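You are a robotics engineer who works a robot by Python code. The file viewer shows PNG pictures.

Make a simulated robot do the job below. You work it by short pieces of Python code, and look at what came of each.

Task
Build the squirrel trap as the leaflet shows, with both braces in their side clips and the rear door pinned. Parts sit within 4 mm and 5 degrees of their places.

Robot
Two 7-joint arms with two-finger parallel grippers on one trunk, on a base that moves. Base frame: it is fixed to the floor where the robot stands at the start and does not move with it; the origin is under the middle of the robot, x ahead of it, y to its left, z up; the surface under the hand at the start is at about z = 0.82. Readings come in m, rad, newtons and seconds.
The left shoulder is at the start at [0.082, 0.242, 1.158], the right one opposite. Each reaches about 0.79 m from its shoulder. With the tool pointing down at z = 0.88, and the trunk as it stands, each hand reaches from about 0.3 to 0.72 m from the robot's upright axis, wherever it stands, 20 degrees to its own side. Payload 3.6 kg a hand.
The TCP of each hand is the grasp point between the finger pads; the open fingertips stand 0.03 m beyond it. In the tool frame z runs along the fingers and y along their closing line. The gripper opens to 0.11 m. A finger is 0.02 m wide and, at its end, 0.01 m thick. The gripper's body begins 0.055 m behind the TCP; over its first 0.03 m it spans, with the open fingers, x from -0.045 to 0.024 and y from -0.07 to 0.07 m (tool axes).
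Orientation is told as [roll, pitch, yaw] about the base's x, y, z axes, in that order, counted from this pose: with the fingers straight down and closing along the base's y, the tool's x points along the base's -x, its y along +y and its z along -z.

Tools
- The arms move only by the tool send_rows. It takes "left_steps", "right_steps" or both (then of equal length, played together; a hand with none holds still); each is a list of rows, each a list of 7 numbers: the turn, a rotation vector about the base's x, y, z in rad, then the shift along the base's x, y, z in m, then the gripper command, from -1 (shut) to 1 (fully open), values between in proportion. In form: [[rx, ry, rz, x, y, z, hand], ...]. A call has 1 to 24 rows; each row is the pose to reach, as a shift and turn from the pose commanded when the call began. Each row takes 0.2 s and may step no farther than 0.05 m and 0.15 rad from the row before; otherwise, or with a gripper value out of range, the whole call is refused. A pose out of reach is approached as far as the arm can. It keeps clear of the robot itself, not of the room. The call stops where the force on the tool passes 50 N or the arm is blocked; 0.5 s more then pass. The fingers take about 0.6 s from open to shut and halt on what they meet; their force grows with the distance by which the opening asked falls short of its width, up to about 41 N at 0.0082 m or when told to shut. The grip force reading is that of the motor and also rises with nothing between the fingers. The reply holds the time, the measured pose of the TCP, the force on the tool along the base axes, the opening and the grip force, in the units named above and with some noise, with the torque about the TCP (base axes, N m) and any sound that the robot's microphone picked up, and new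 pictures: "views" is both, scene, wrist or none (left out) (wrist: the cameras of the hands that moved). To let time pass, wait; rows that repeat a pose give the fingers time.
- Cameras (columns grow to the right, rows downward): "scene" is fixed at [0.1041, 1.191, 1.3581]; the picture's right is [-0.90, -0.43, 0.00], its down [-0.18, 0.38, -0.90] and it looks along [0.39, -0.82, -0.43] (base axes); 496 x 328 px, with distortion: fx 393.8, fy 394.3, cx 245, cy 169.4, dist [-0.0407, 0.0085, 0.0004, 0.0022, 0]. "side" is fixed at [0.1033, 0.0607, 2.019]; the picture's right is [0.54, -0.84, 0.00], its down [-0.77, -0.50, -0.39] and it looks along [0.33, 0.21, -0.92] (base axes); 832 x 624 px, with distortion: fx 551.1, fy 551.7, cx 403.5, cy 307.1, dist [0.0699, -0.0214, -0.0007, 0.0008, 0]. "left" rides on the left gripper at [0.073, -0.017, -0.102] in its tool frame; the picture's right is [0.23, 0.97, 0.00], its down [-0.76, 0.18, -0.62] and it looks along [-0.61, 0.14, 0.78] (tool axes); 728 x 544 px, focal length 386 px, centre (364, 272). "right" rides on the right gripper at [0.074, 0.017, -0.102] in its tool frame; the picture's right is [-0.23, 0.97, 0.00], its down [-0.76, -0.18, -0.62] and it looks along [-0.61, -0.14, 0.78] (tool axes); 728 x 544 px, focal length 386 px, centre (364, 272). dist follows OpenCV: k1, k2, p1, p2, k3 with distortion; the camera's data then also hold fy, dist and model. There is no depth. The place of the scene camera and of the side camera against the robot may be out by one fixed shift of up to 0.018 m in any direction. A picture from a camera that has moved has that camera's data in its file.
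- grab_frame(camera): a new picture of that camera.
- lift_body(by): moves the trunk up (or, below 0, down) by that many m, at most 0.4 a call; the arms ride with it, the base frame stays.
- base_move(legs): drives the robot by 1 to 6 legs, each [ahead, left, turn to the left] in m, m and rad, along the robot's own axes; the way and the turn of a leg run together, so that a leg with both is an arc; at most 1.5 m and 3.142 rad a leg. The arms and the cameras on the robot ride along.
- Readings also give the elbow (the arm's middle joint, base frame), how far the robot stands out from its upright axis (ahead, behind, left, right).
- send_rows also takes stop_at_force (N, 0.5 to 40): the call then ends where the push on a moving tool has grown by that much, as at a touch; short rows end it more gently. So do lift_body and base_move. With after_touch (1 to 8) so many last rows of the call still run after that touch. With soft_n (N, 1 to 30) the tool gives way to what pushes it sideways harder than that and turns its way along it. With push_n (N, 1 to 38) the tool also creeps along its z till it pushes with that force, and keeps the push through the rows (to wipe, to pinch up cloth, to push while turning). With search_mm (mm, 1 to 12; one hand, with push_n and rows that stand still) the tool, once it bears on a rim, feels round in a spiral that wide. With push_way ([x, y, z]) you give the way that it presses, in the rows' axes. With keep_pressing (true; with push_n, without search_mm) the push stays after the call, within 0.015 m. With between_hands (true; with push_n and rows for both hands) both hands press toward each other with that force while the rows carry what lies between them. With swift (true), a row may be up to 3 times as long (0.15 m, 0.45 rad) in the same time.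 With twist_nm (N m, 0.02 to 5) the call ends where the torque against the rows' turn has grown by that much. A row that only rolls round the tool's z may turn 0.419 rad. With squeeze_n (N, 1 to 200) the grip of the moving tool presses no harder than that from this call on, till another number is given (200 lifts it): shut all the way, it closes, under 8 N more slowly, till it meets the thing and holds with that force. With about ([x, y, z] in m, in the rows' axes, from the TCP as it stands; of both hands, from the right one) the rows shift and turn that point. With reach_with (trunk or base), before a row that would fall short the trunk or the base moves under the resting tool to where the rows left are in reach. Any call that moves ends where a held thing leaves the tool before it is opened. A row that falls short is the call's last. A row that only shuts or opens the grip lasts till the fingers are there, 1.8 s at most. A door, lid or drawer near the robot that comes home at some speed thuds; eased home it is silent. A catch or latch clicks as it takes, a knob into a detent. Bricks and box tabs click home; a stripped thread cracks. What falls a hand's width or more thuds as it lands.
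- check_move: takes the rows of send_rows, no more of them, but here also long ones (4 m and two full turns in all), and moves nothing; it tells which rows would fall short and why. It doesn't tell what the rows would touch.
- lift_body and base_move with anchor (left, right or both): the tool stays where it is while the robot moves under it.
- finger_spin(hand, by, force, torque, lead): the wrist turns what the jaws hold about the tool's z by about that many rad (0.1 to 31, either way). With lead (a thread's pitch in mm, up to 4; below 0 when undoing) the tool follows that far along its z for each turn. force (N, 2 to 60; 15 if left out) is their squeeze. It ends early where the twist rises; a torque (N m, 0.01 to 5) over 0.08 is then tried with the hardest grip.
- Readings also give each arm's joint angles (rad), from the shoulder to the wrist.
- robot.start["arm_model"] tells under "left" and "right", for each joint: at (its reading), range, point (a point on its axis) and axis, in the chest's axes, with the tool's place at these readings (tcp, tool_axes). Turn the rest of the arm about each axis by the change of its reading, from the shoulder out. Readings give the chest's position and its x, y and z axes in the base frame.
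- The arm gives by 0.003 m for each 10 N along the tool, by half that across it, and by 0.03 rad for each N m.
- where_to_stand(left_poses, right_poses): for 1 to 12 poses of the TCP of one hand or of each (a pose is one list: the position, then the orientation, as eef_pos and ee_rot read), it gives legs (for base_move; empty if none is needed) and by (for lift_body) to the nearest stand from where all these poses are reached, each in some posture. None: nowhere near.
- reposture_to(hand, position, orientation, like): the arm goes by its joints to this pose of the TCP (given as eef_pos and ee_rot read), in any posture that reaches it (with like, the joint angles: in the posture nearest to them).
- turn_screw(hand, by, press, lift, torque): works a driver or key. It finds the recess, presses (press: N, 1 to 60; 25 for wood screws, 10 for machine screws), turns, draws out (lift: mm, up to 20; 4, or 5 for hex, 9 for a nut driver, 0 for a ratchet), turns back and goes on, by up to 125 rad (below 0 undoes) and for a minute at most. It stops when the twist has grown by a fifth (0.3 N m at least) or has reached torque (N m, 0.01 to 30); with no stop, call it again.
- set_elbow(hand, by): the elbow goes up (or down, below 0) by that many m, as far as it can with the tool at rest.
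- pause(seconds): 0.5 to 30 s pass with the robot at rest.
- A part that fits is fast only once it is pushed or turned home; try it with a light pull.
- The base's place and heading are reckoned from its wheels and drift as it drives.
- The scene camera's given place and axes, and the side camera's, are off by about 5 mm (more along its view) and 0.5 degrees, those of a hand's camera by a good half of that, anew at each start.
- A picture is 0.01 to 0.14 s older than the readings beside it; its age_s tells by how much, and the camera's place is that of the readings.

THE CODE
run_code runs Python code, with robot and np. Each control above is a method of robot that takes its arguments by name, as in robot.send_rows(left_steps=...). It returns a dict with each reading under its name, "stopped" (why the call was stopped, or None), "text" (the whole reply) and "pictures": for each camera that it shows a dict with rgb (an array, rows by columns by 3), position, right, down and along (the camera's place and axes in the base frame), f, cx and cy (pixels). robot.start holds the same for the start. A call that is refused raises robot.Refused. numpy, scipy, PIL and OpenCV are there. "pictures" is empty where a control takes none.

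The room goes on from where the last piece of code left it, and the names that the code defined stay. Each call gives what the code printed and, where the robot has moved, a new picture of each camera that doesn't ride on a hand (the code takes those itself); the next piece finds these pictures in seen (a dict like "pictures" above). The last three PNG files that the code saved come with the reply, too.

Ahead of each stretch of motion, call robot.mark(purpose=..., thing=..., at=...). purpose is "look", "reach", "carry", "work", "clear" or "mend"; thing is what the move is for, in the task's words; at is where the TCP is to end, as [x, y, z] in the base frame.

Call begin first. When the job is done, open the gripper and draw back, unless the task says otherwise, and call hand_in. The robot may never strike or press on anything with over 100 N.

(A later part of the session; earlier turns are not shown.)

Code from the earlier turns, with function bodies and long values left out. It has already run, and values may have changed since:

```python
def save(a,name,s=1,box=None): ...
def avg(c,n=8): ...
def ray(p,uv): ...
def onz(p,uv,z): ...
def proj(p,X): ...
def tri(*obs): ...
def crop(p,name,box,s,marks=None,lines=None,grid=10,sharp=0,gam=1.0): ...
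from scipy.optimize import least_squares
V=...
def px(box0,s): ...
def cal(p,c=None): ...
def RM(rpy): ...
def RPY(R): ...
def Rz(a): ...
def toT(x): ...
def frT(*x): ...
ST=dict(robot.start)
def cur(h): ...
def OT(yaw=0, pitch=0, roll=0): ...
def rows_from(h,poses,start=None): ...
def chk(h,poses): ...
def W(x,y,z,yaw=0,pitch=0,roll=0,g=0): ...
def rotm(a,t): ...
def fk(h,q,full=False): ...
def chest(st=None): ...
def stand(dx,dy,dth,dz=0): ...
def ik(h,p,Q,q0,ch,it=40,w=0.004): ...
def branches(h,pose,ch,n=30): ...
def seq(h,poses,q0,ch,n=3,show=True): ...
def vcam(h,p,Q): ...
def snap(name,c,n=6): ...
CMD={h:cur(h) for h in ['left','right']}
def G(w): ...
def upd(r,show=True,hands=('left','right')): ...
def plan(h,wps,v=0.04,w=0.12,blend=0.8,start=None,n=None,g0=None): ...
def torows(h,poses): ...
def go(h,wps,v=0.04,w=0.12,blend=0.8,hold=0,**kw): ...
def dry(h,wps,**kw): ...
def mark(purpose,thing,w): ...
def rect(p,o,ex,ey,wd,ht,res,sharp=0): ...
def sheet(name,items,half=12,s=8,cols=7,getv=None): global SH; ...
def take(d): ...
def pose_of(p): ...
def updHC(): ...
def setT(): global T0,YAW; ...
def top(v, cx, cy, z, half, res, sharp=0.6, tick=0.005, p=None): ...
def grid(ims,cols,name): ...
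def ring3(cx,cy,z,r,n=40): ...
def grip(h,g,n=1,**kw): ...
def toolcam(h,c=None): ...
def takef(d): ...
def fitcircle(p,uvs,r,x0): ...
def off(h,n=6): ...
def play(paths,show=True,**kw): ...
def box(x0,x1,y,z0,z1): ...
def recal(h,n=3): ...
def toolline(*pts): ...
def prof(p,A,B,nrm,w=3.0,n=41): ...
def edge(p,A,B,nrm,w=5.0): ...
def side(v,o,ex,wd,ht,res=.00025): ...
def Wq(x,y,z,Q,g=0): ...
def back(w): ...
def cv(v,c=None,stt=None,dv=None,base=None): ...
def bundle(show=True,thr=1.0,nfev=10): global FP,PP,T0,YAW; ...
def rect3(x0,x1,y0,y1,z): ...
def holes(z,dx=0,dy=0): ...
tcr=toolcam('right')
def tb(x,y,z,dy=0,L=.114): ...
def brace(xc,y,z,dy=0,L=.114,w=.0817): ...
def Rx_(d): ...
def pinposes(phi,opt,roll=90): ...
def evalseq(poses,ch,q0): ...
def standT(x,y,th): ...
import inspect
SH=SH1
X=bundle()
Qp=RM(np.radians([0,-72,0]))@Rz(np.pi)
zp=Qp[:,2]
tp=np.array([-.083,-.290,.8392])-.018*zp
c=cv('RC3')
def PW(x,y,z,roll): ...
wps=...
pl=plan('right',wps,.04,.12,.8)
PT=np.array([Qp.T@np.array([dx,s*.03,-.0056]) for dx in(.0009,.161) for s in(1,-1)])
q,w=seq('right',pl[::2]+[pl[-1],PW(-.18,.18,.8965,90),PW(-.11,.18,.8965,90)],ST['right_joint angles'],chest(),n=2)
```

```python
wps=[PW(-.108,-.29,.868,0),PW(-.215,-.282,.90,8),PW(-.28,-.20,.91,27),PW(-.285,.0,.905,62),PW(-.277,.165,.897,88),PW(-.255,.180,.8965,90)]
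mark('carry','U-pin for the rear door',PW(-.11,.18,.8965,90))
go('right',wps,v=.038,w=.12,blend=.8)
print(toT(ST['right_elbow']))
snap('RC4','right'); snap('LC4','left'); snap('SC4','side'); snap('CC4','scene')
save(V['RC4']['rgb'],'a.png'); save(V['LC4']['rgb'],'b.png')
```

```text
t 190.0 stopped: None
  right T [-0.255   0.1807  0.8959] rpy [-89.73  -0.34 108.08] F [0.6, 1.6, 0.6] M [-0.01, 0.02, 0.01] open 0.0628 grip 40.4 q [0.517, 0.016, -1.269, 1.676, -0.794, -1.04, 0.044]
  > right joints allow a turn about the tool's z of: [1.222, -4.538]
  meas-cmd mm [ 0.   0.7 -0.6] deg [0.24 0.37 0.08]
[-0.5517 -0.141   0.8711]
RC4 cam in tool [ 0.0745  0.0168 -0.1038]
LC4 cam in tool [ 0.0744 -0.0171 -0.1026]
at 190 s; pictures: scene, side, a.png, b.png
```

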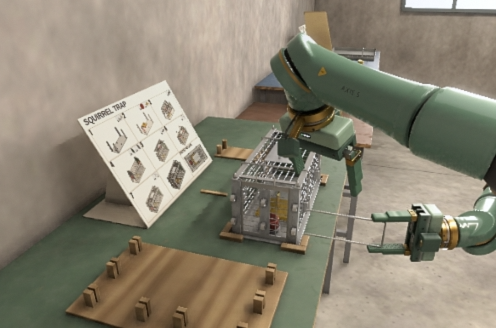

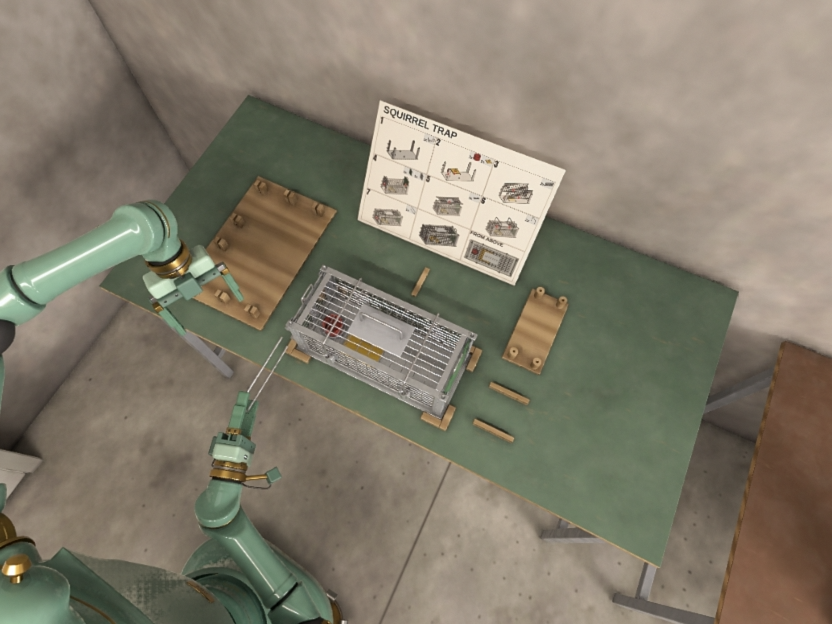

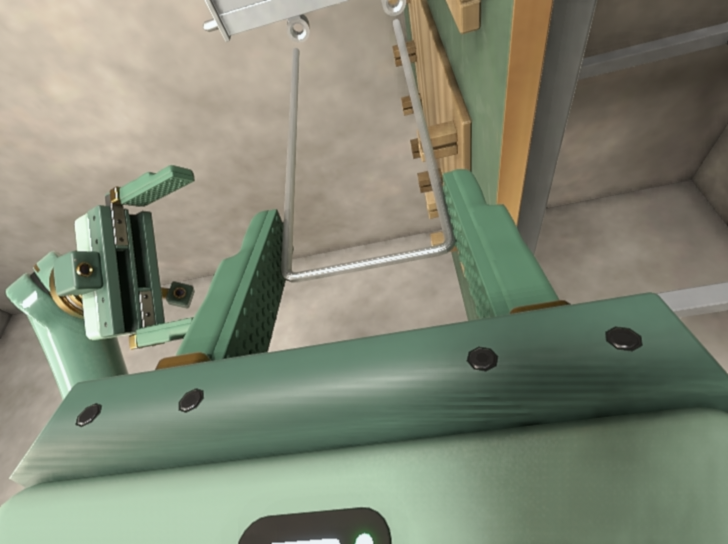

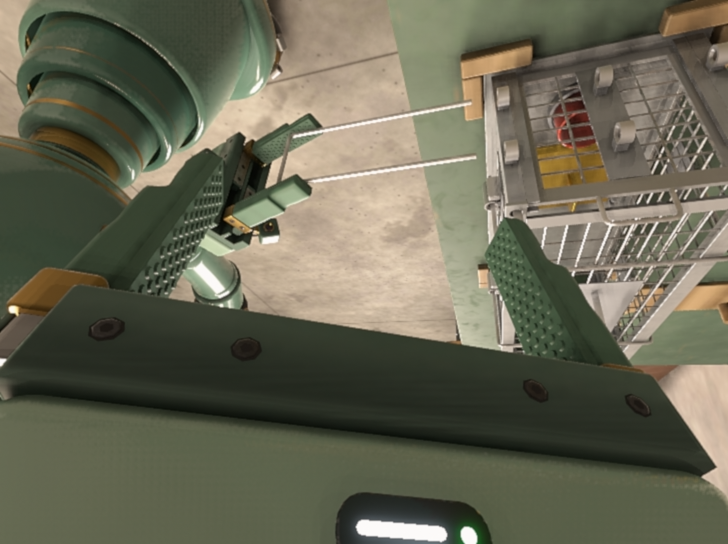

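```python
p,Q=CMD['right']
names=['bendHi','bendLo','tipHi','tipLo']
items=[(v,n,p+Q@a) for v in('RC4','LC4') for n,a in zip(names,PT)]
items+=[('RC4','fNhi',frT(-.075,.1855,.9265)),('RC4','fNlo',frT(-.075,.1855,.8665)),('RC4','pegRN',X['pegRN']),('RC4','rackN',X['rackN'])]
items+=[('LC4','eNhi',frT(-.07,.1855,.9265)),('LC4','eRNlo',frT(-.07,.1855,.8665)),('LC4','blkRN',X['blkRN'])]
sheet('a.png',items,half=17,s=9,cols=4,getv=cv)
```

```text
at 190 s; pictures: a.png
```

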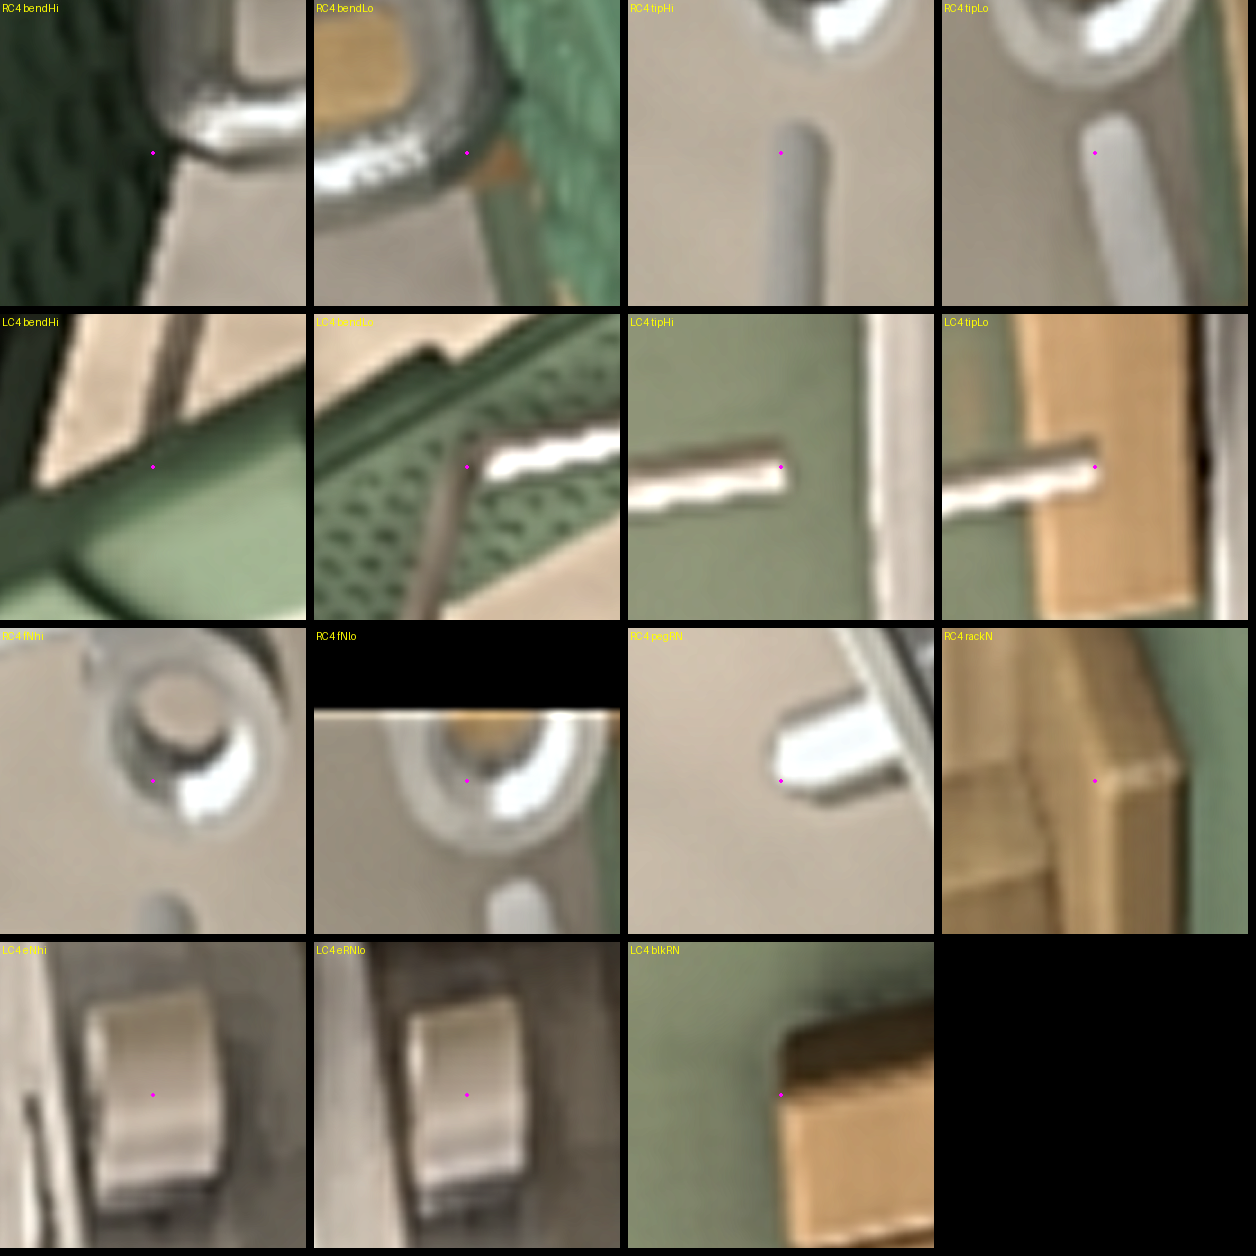

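```python
def px(v,n,U,W_):
    q,cx,cy,s=SH[(v,n)]; return (q[0]+(U-cx)/s,q[1]+(W_-cy)/s)
cR,cL=cv('RC4'),cv('LC4')
tH=tri((cR,px('RC4','tipHi',802,133)),(cL,px('LC4','tipHi',786,466)))
tL=tri((cR,px('RC4','tipLo',1110,126)),(cL,px('LC4','tipLo',1099,464)))
bL=tri((cR,px('RC4','bendLo',462,135)),(cL,px('LC4','bendLo',468,458)))
print('tipHi',toT(tH[0]),tH[1:]);print('tipLo',toT(tL[0]),tL[1:]);print('bendLo',toT(bL[0]),bL[1:])
def eyefit(uvR,uvL):
    f=lambda e:np.r_[proj(cR,frT(e[0]-.005,e[1],e[2]))[0]-uvR,proj(cL,frT(*e))[0]-uvL]
    s=least_squares(f,[-.07,.185,.9],x_scale=.001); return s.x.round(4),s.fun.round(2)
print('eyeHi',eyefit(px('RC4','fNhi',183,752),px('LC4','eNhi',156,1087)))
print('eyeLo',eyefit(px('RC4','fNlo',493,742),px('LC4','eRNlo',469,1089)))
print(toT(cR['position']),toT(cL['position']))
# line of the legs, carried on to the far eyes, in the left picture
crop(cL,'a.png',(270,30,728,230),3,grid=20,lines=[frT([[-.26,.1855,z],[.08,.1855,z]]) for z in(.8665,.9265)])
crop(cR,'b.png',(250,0,480,300),4,grid=20,lines=[frT([[-.254,.1855,z],[-.06,.1855,z]]) for z in(.8665,.9265)])
```

```text
tipHi [-0.0937  0.1847  0.925 ] ([array([-0.5, -0.4]), array([-0.1, -0.5])],)
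tipLo [-0.0936  0.1847  0.8652] ([array([0.2, 0.2]), array([0.1, 0.2])],)
bendLo [-0.2532  0.1864  0.8665] ([array([0.2, 1.2]), array([0.4, 0.1])],)
eyeHi (array([-0.0696,  0.1843,  0.9241]), array([-0.3 , -0.13, -0.12, -0.38]))
eyeLo (array([-0.0695,  0.184 ,  0.8643]), array([0.24, 0.18, 0.2 , 0.36]))
[-0.3306  0.0769  0.8776] [-0.0979  0.3959  1.1435]
at 190 s; pictures: a.png, b.png
```

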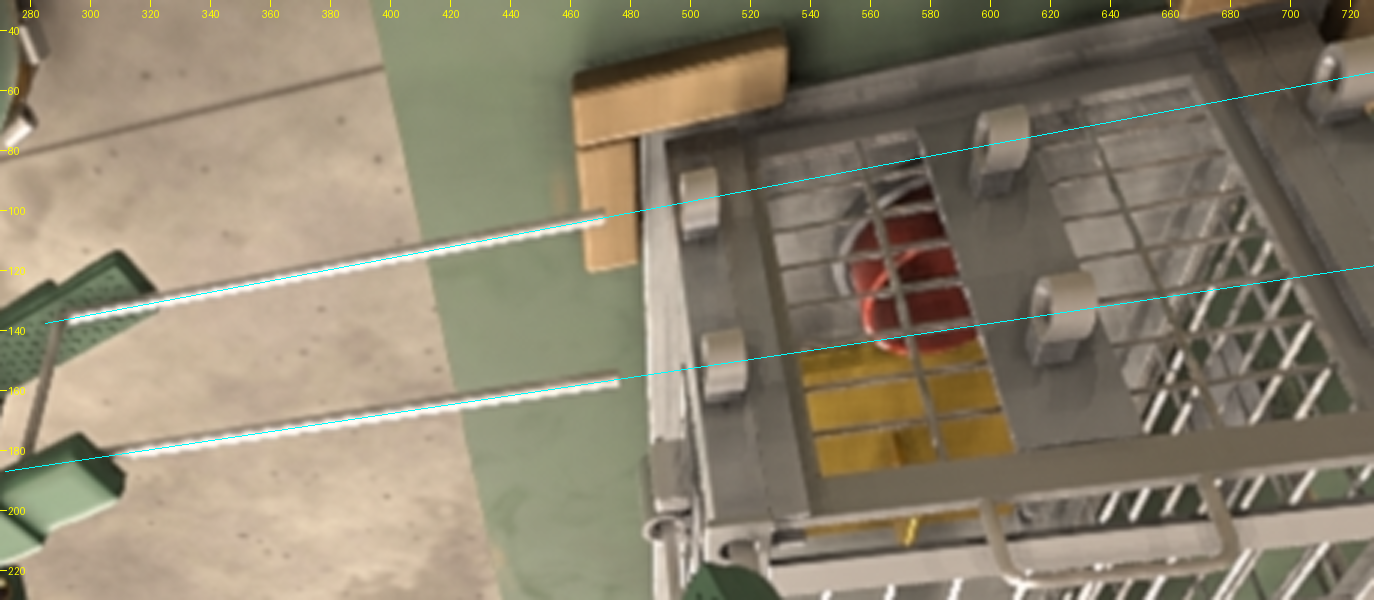

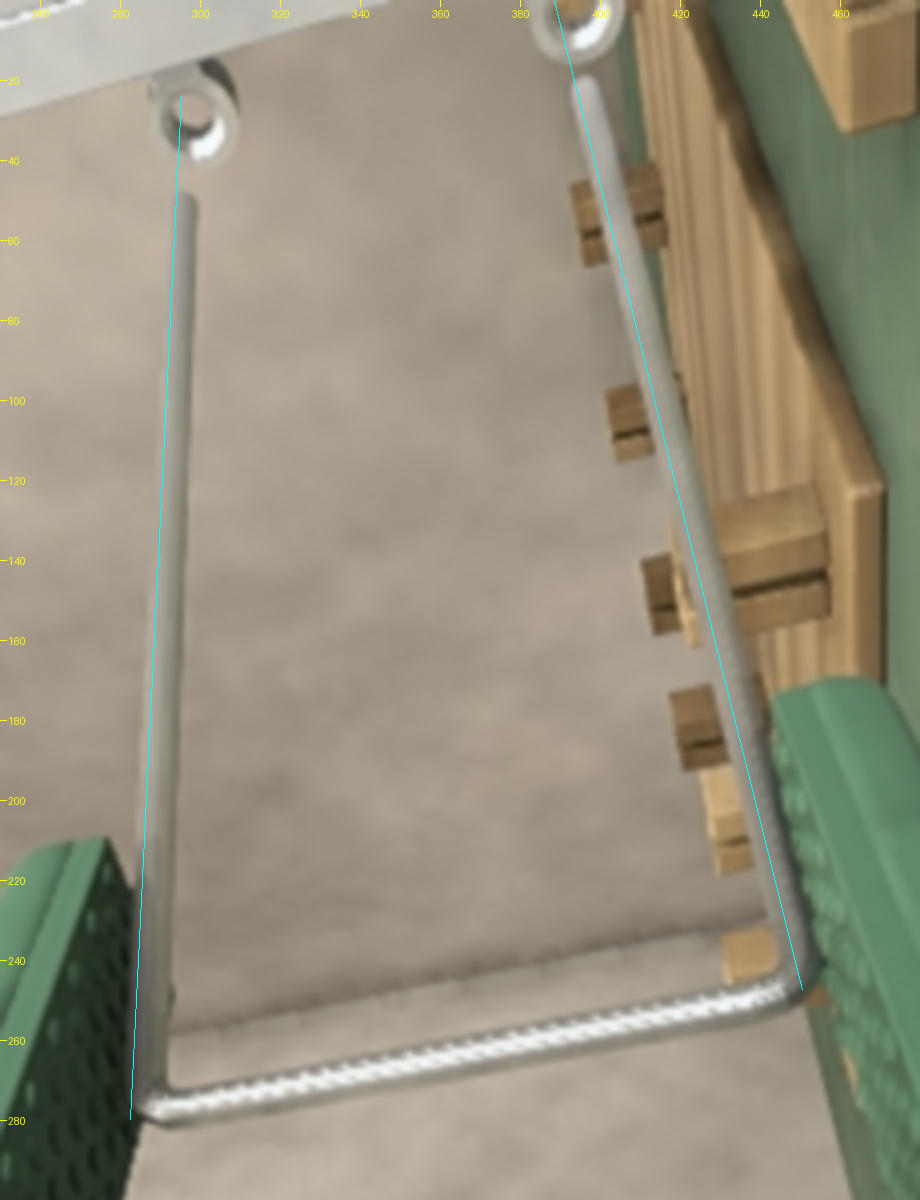

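```python
yi,zi=.1795,.8956
pl=[PW(x,yi,zi,90) for x in np.linspace(-.248,-.1095,15)]
mark('work','U-pin through the rear eyes',pl[-1])
r=play({'right':pl},stop_at_force=6)
print(toT(ST['right_elbow']))
snap('RC5','right'); snap('LC5','left')
crop(cv('LC5'),'a.png',(380,20,728,250),4,grid=20)
crop(cv('RC5'),'b.png',(150,0,600,330),3,grid=20)
```

```text
t 196.2 stopped: None
  right T [-0.1098  0.1795  0.8962] rpy [-89.73  -0.23 108.08] F [0.5, 0.6, -0.3] M [0.01, 0.07, -0.03] open 0.0628 grip 40.6 q [0.831, -0.129, -1.187, 1.15, -0.834, -0.768, 0.237]
  > right joints allow a turn about the tool's z of: [1.396, -4.363]
  meas-cmd mm [-0.3  0.   0.6] deg [0.13 0.33 0.08]
[-0.4676 -0.1091  0.928 ]
RC5 cam in tool [ 0.0745  0.0186 -0.1031]
LC5 cam in tool [ 0.0744 -0.0171 -0.1025]
at 196 s; pictures: scene, side, a.png, b.png
```

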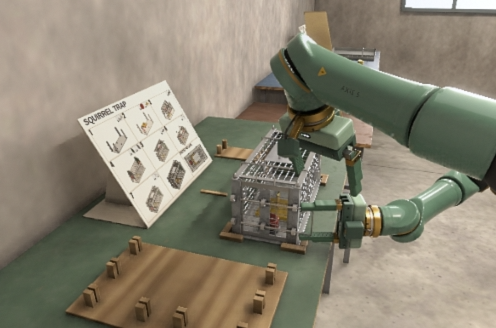

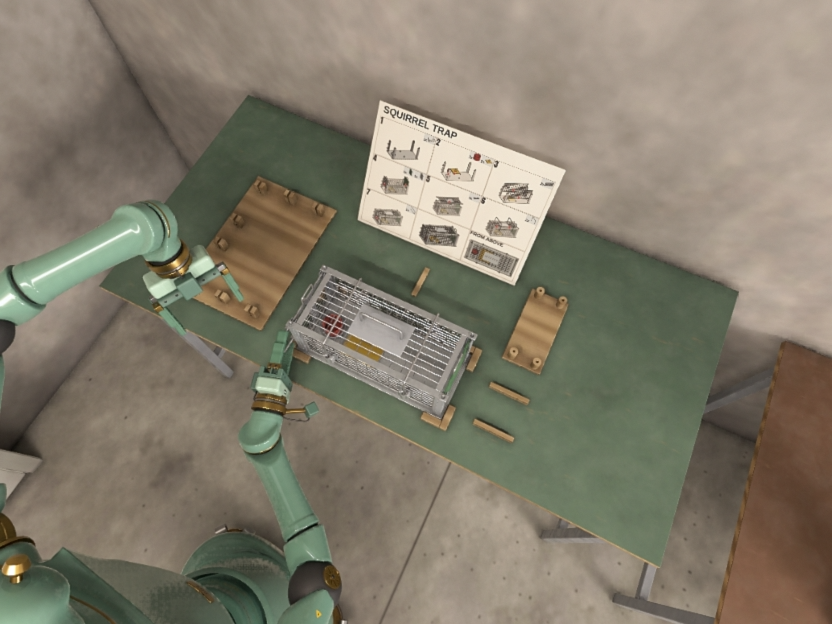

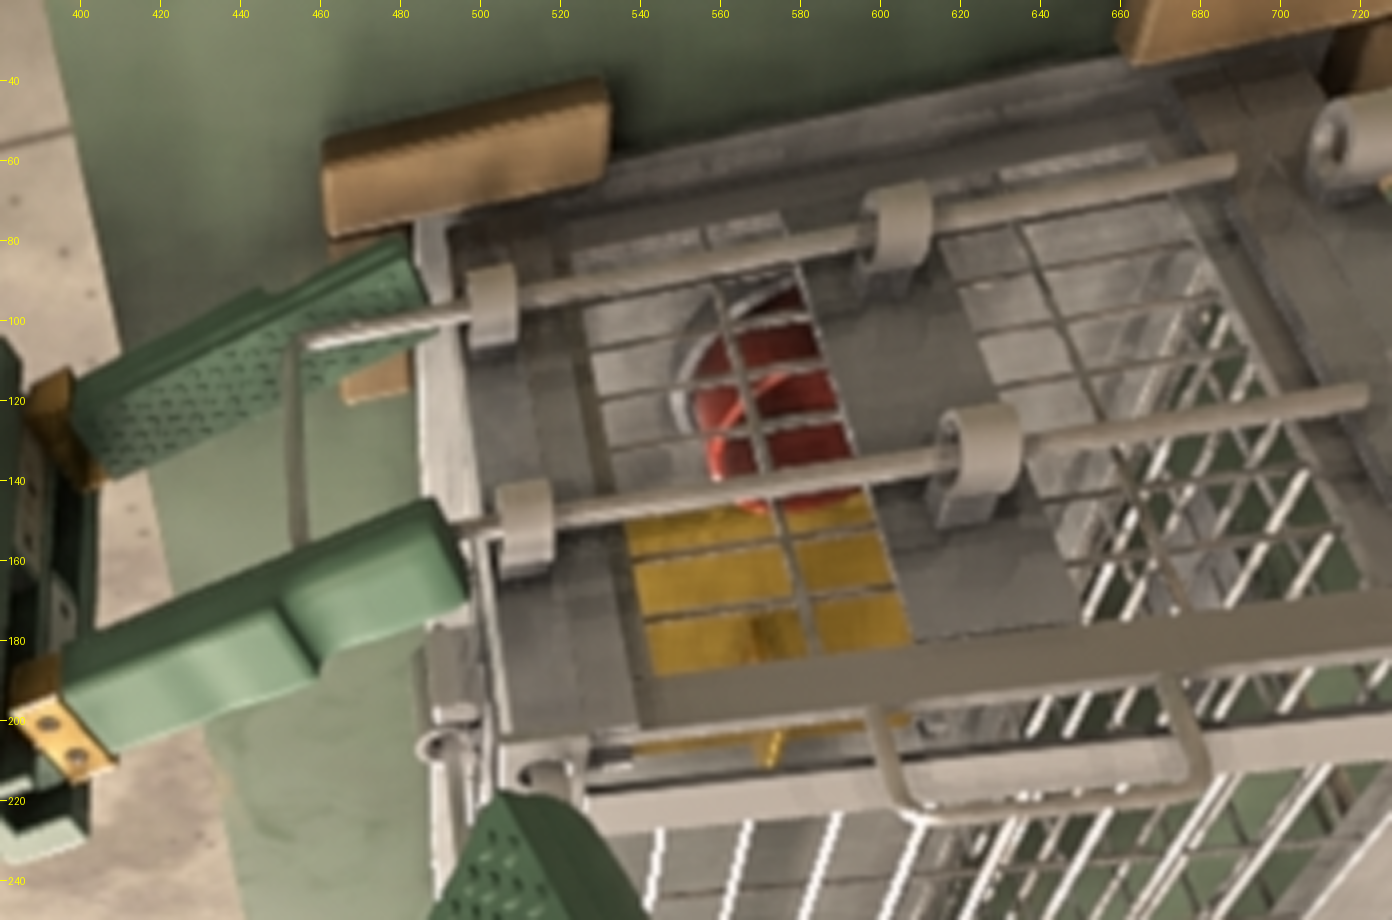

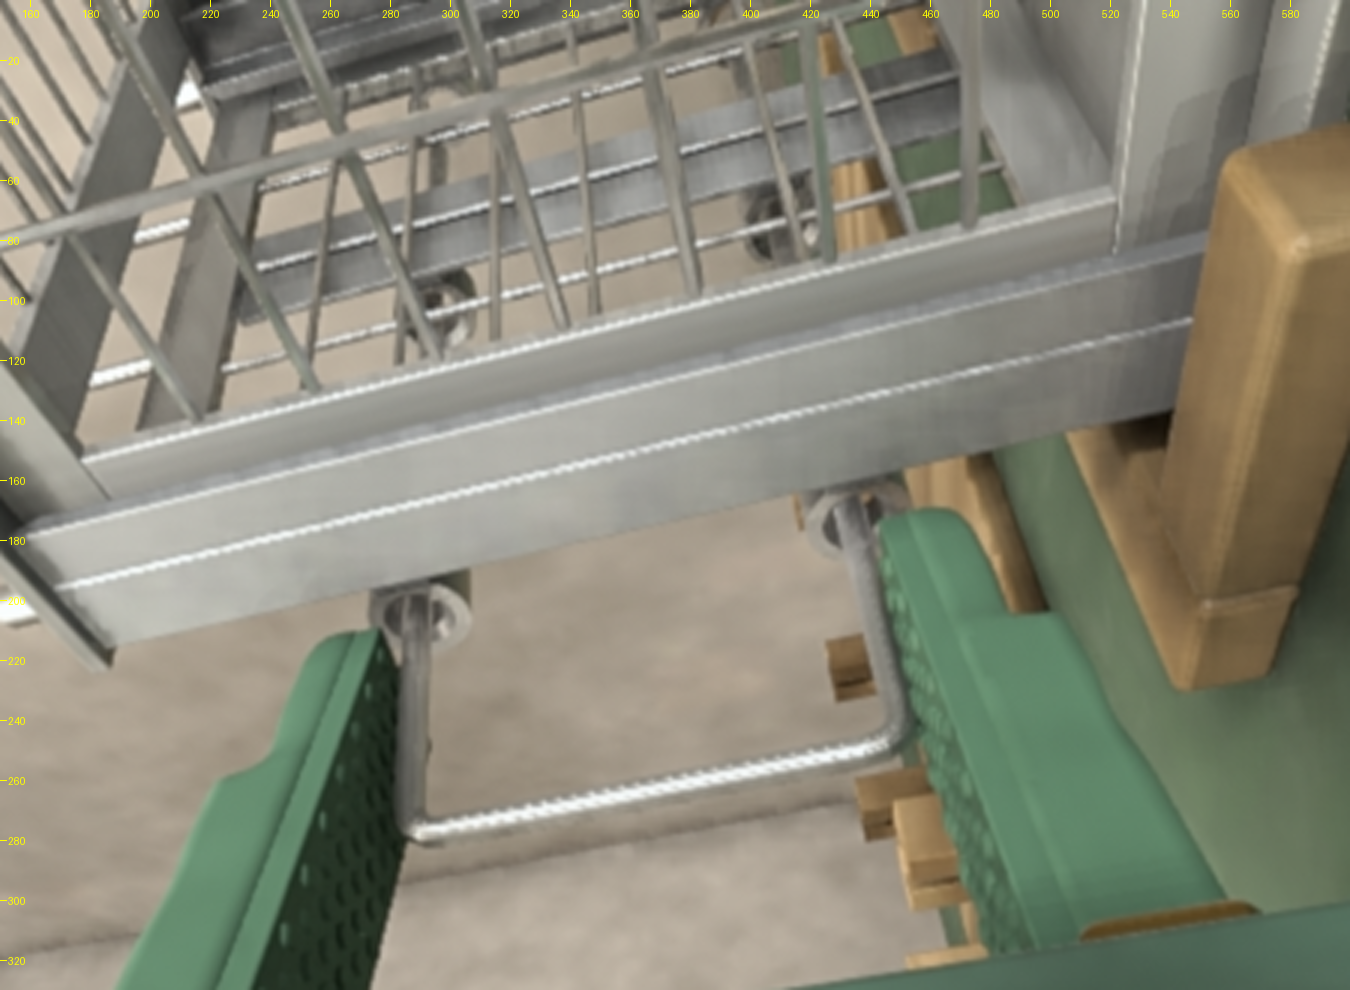

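```python
def QF(phi): return Rx_(90)@RM(np.radians([0,-(90-phi),0]))@Rz(np.pi)
yp=.1828
pl=[Wq(-.1095,yi,zi,QF(18),G(.076)),Wq(-.128,.181,zi,QF(13),G(.076)),Wq(-.149,yp,.895,QF(8),G(.076)),Wq(-.149,yp,.895,QF(8),-1)]
end=Wq(-.104,yp,.895,QF(8),-1)
print(robot.check_move(right_steps=torows('right',pl+[end]))['text'])
mark('work','U-pin: push its bend home',Wq(-.109,yp,.895,QF(8)))
play({'right':pl[:3]})
play({'right':pl[3:]})
snap('RC6','right'); snap('LC6','left')
crop(cv('LC6'),'a.png',(340,20,728,250),3.5,grid=20)
crop(cv('RC6'),'b.png',(150,0,600,330),2.5,grid=20)
```

```text
every row is in reach
t 197.5 stopped: None
  right T [-0.1489  0.1826  0.896 ] rpy [-90.13   0.17  98.34] F [-0.5, -0.3, -0.7] M [-0.02, -0.01, 0.0] open 0.0758 grip 0.0 q [0.684, -0.199, -1.145, 1.227, -0.869, -1.016, 0.202]
  > right joints allow a turn about the tool's z of: [0.524, -4.189]
  meas-cmd mm [ 0.1 -0.2  1. ] deg [-0.15 -0.15  0.34]
t 198.2 stopped: None
  right T [-0.1484  0.1826  0.896 ] rpy [-89.95  -0.06  98.  ] F [-0.1, 0.0, -0.3] M [-0.01, 0.02, 0.0] open 0.0 grip 31.7 q [0.684, -0.202, -1.141, 1.225, -0.869, -1.018, 0.204]
  > right joints allow a turn about the tool's z of: [0.524, -4.189]
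  meas-cmd mm [ 0.6 -0.2  1. ] deg [ 0.05  0.05 -0.  ]
RC6 cam in tool [ 0.073   0.0187 -0.1029]
LC6 cam in tool [ 0.0751 -0.0179 -0.1021]
at 198 s; pictures: scene, side, a.png, b.png
```

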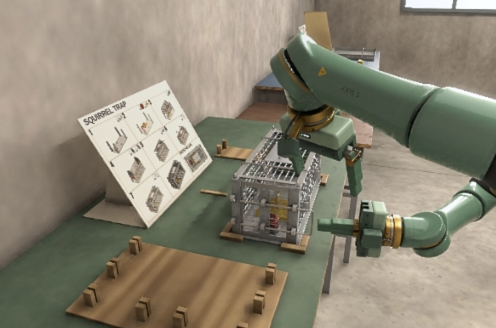

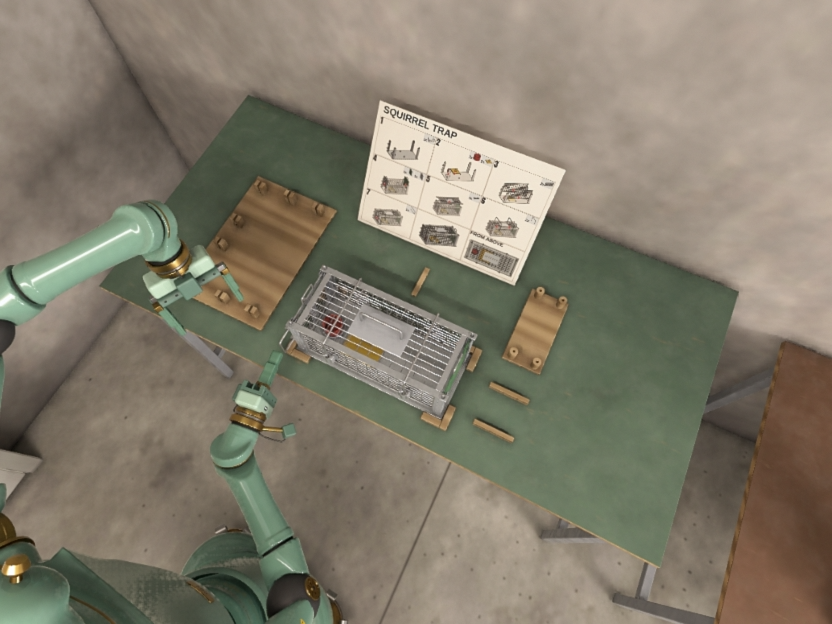

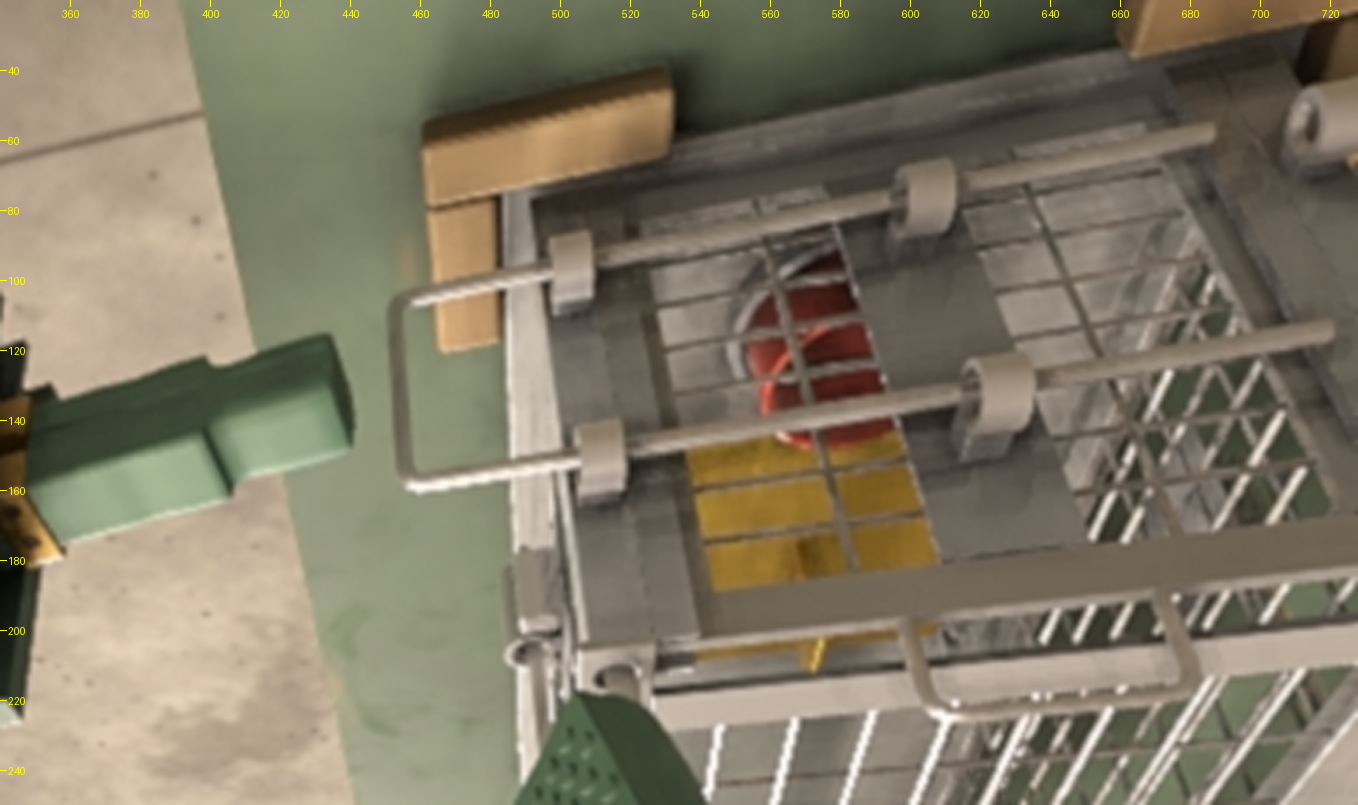

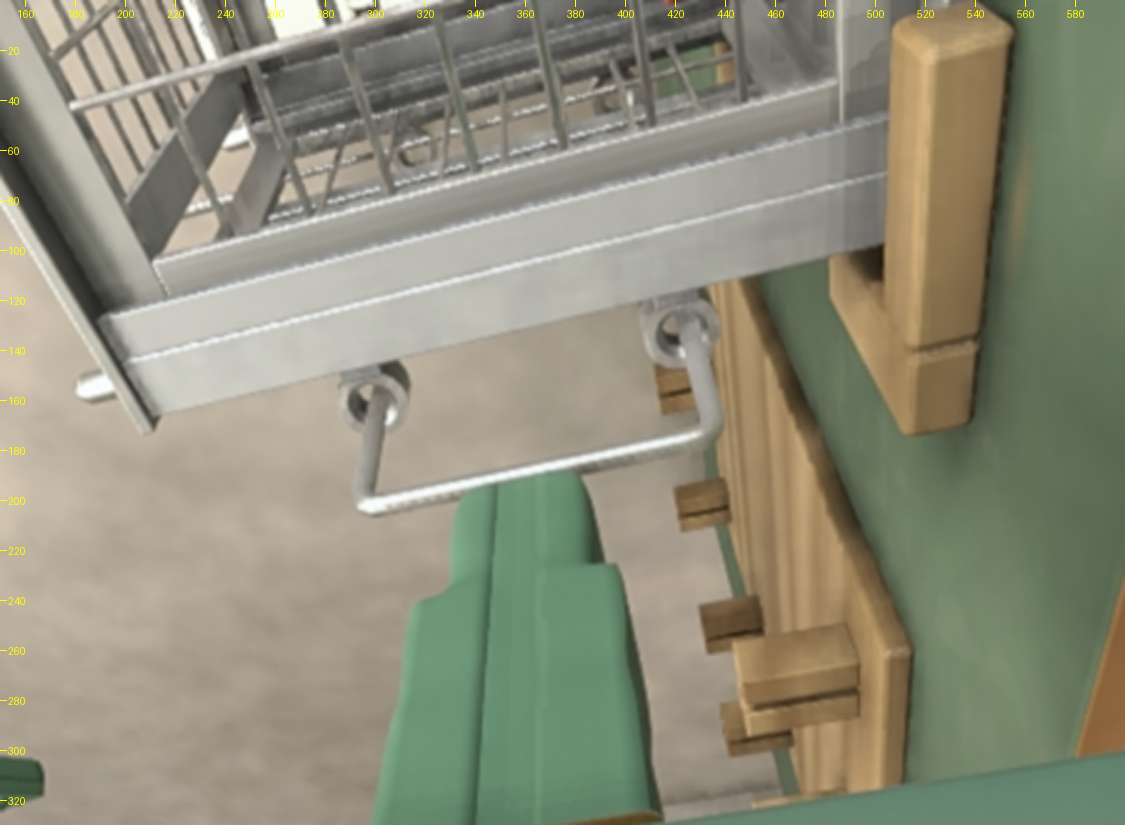

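```python
xs=[-.140,-.134,-.128,-.123,-.118,-.114,-.111,-.109,-.1075,-.106,-.1045,-.103]
r=play({'right':[Wq(x,yp,.895,QF(8),-1) for x in xs]},stop_at_force=5)
snap('RC7','right'); snap('LC7','left'); snap('CC7','scene'); snap('SC7','side')
crop(cv('LC7'),'a.png',(380,20,728,250),4,grid=20)
crop(cv('RC7'),'b.png',(150,0,600,330),2.5,grid=20)
crop(cv('CC7'),'c.png',(210,150,340,260),8,grid=20)
```

```text
t 201.2 stopped: stopped in row 11 (right hand): the force on the tool changed by as much as was asked; the commanded pose now lies on the row's line, as far along as the tool got
  right T [-0.1078  0.1833  0.8949] rpy [-89.95  -0.06  98.  ] F [0.0, 1.1, 0.7] M [0.03, 0.02, 0.03] open 0.0 grip 31.4 q [0.789, -0.262, -1.117, 1.025, -0.908, -0.935, 0.29]
  > right joints allow a turn about the tool's z of: [0.524, -4.189]
  > stopped in row 11 (right hand): the force on the tool changed by as much as was asked; the commanded pose now lies on the row's line, as far along as the tool got
  meas-cmd mm [ 0.   0.5 -0.1] deg [ 0.05  0.05 -0.  ]
RC7 cam in tool [ 0.0742  0.0166 -0.1026]
LC7 cam in tool [ 0.0751 -0.0179 -0.1021]
at 201 s; pictures: scene, side, a.png, b.png, c.png
```

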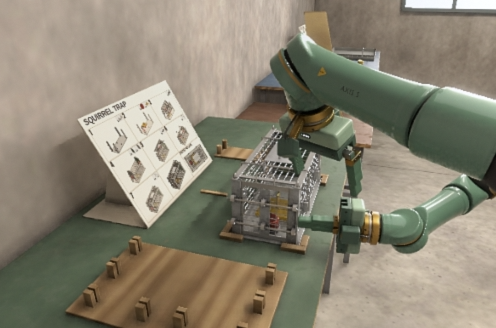

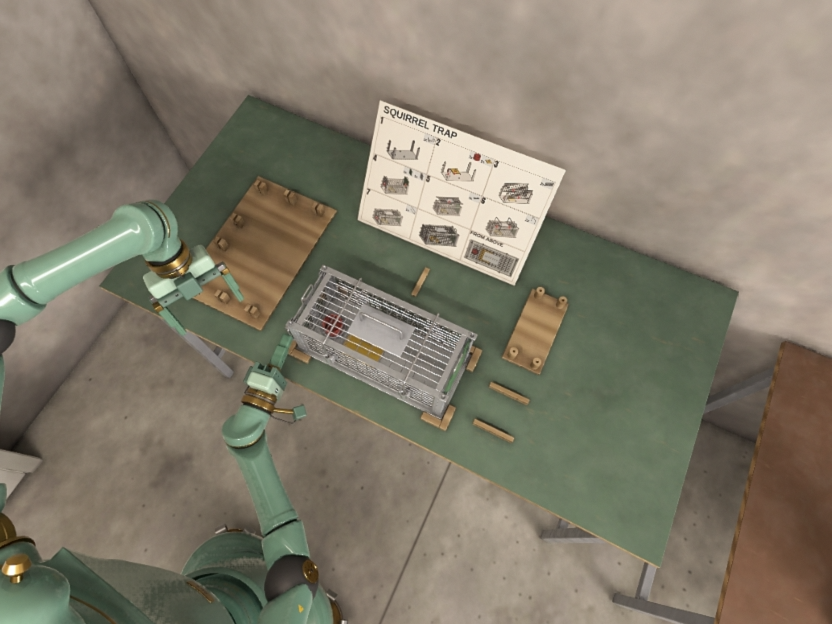

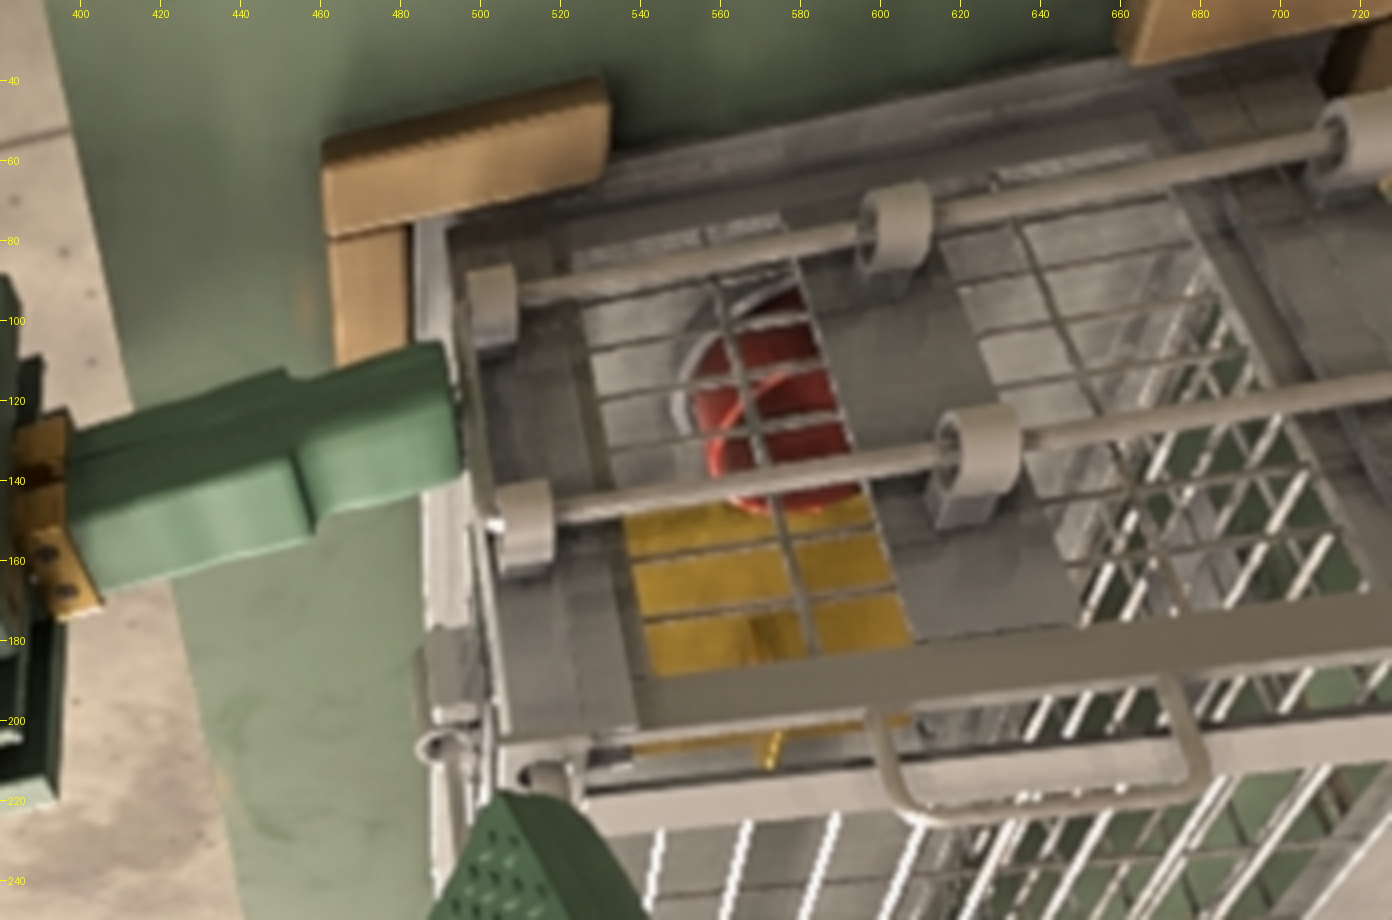

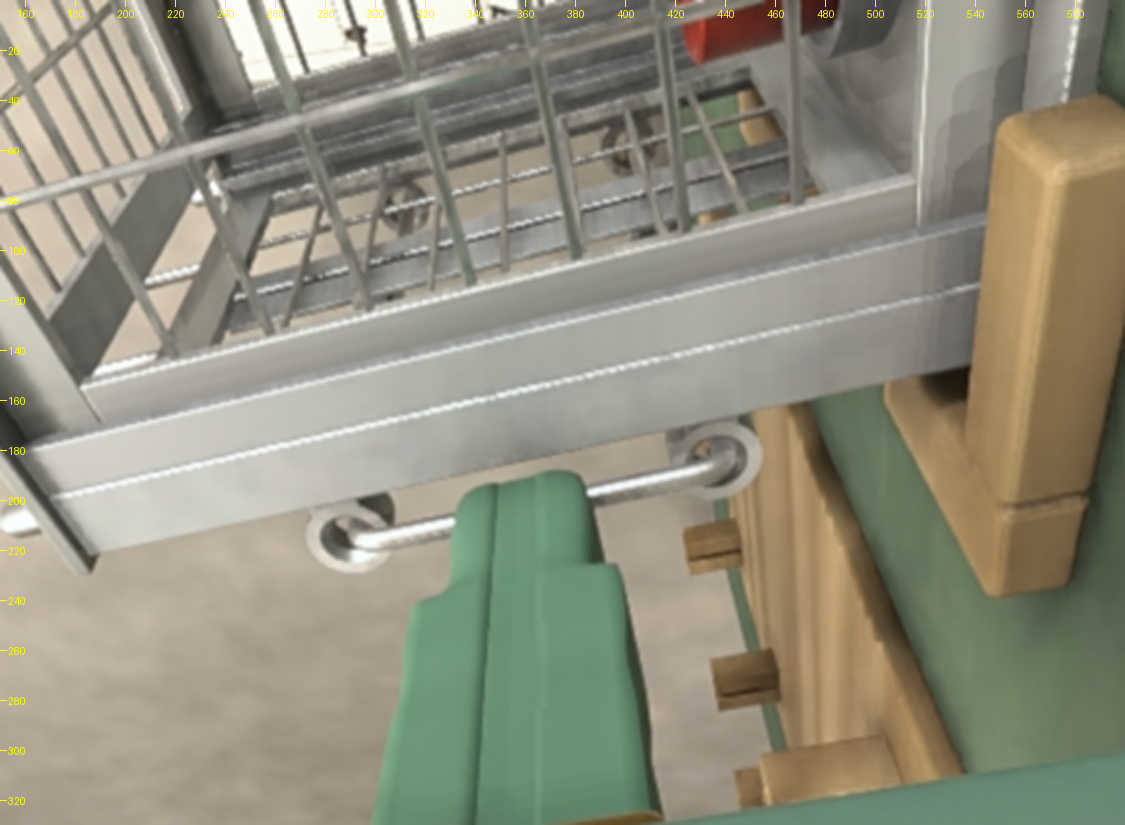

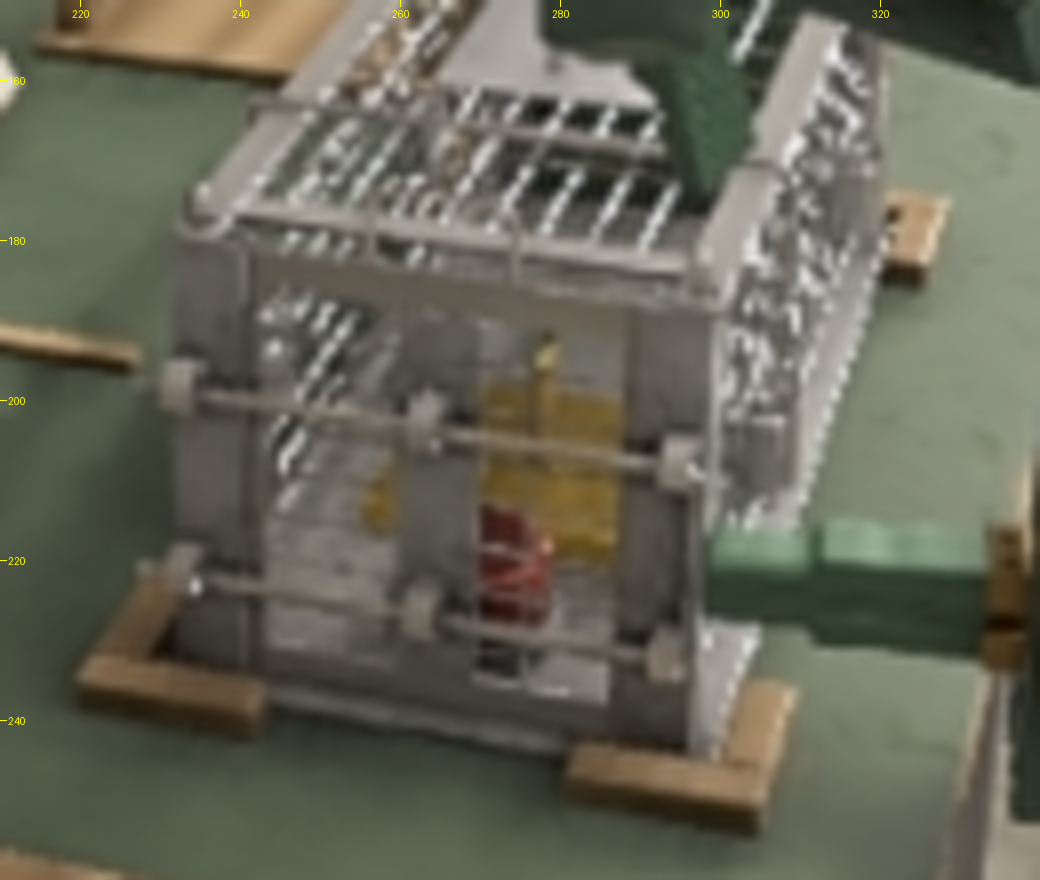

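```python
wps=[Wq(-.14,yp,.90,QF(8),-1),Wq(-.20,.17,.93,QF(10),0),Wq(-.26,.14,.96,QF(14),1)]
dry('right',wps,v=.035,w=.12,blend=.8)
mark('clear','U-pin and finished trap',wps[-1])
go('right',wps,v=.035,w=.12,blend=.8)
snap('RC8','right'); snap('LC8','left'); snap('CC8','scene',12); snap('SC8','side',12)
crop(cv('LC8'),'a.png',(420,10,728,330),3.5,grid=0)
crop(cv('CC8'),'b.png',(210,120,340,260),8,grid=0,sharp=.6)
crop(cv('SC8'),'c.png',(270,170,550,450),4,grid=0,sharp=.6)
```

```text
7 rows; every row is in reach
t 203.2 stopped: None
  right T [-0.2596  0.1404  0.9596] rpy [-89.67  -0.06 104.07] F [0.1, 0.1, 0.1] M [-0.03, 0.02, 0.02] open 0.1099 grip 0.1 q [0.478, 0.051, -1.168, 1.934, -0.613, -1.157, -0.199]
  > right joints allow a turn about the tool's z of: [1.047, -4.712]
  meas-cmd mm [ 0.4  0.4 -0.4] deg [-0.02  0.34  0.07]
RC8 cam in tool [ 0.0727  0.0183 -0.1025]
LC8 cam in tool [ 0.0752 -0.0179 -0.1021]
at 203 s; pictures: scene, side, a.png, b.png, c.png
```

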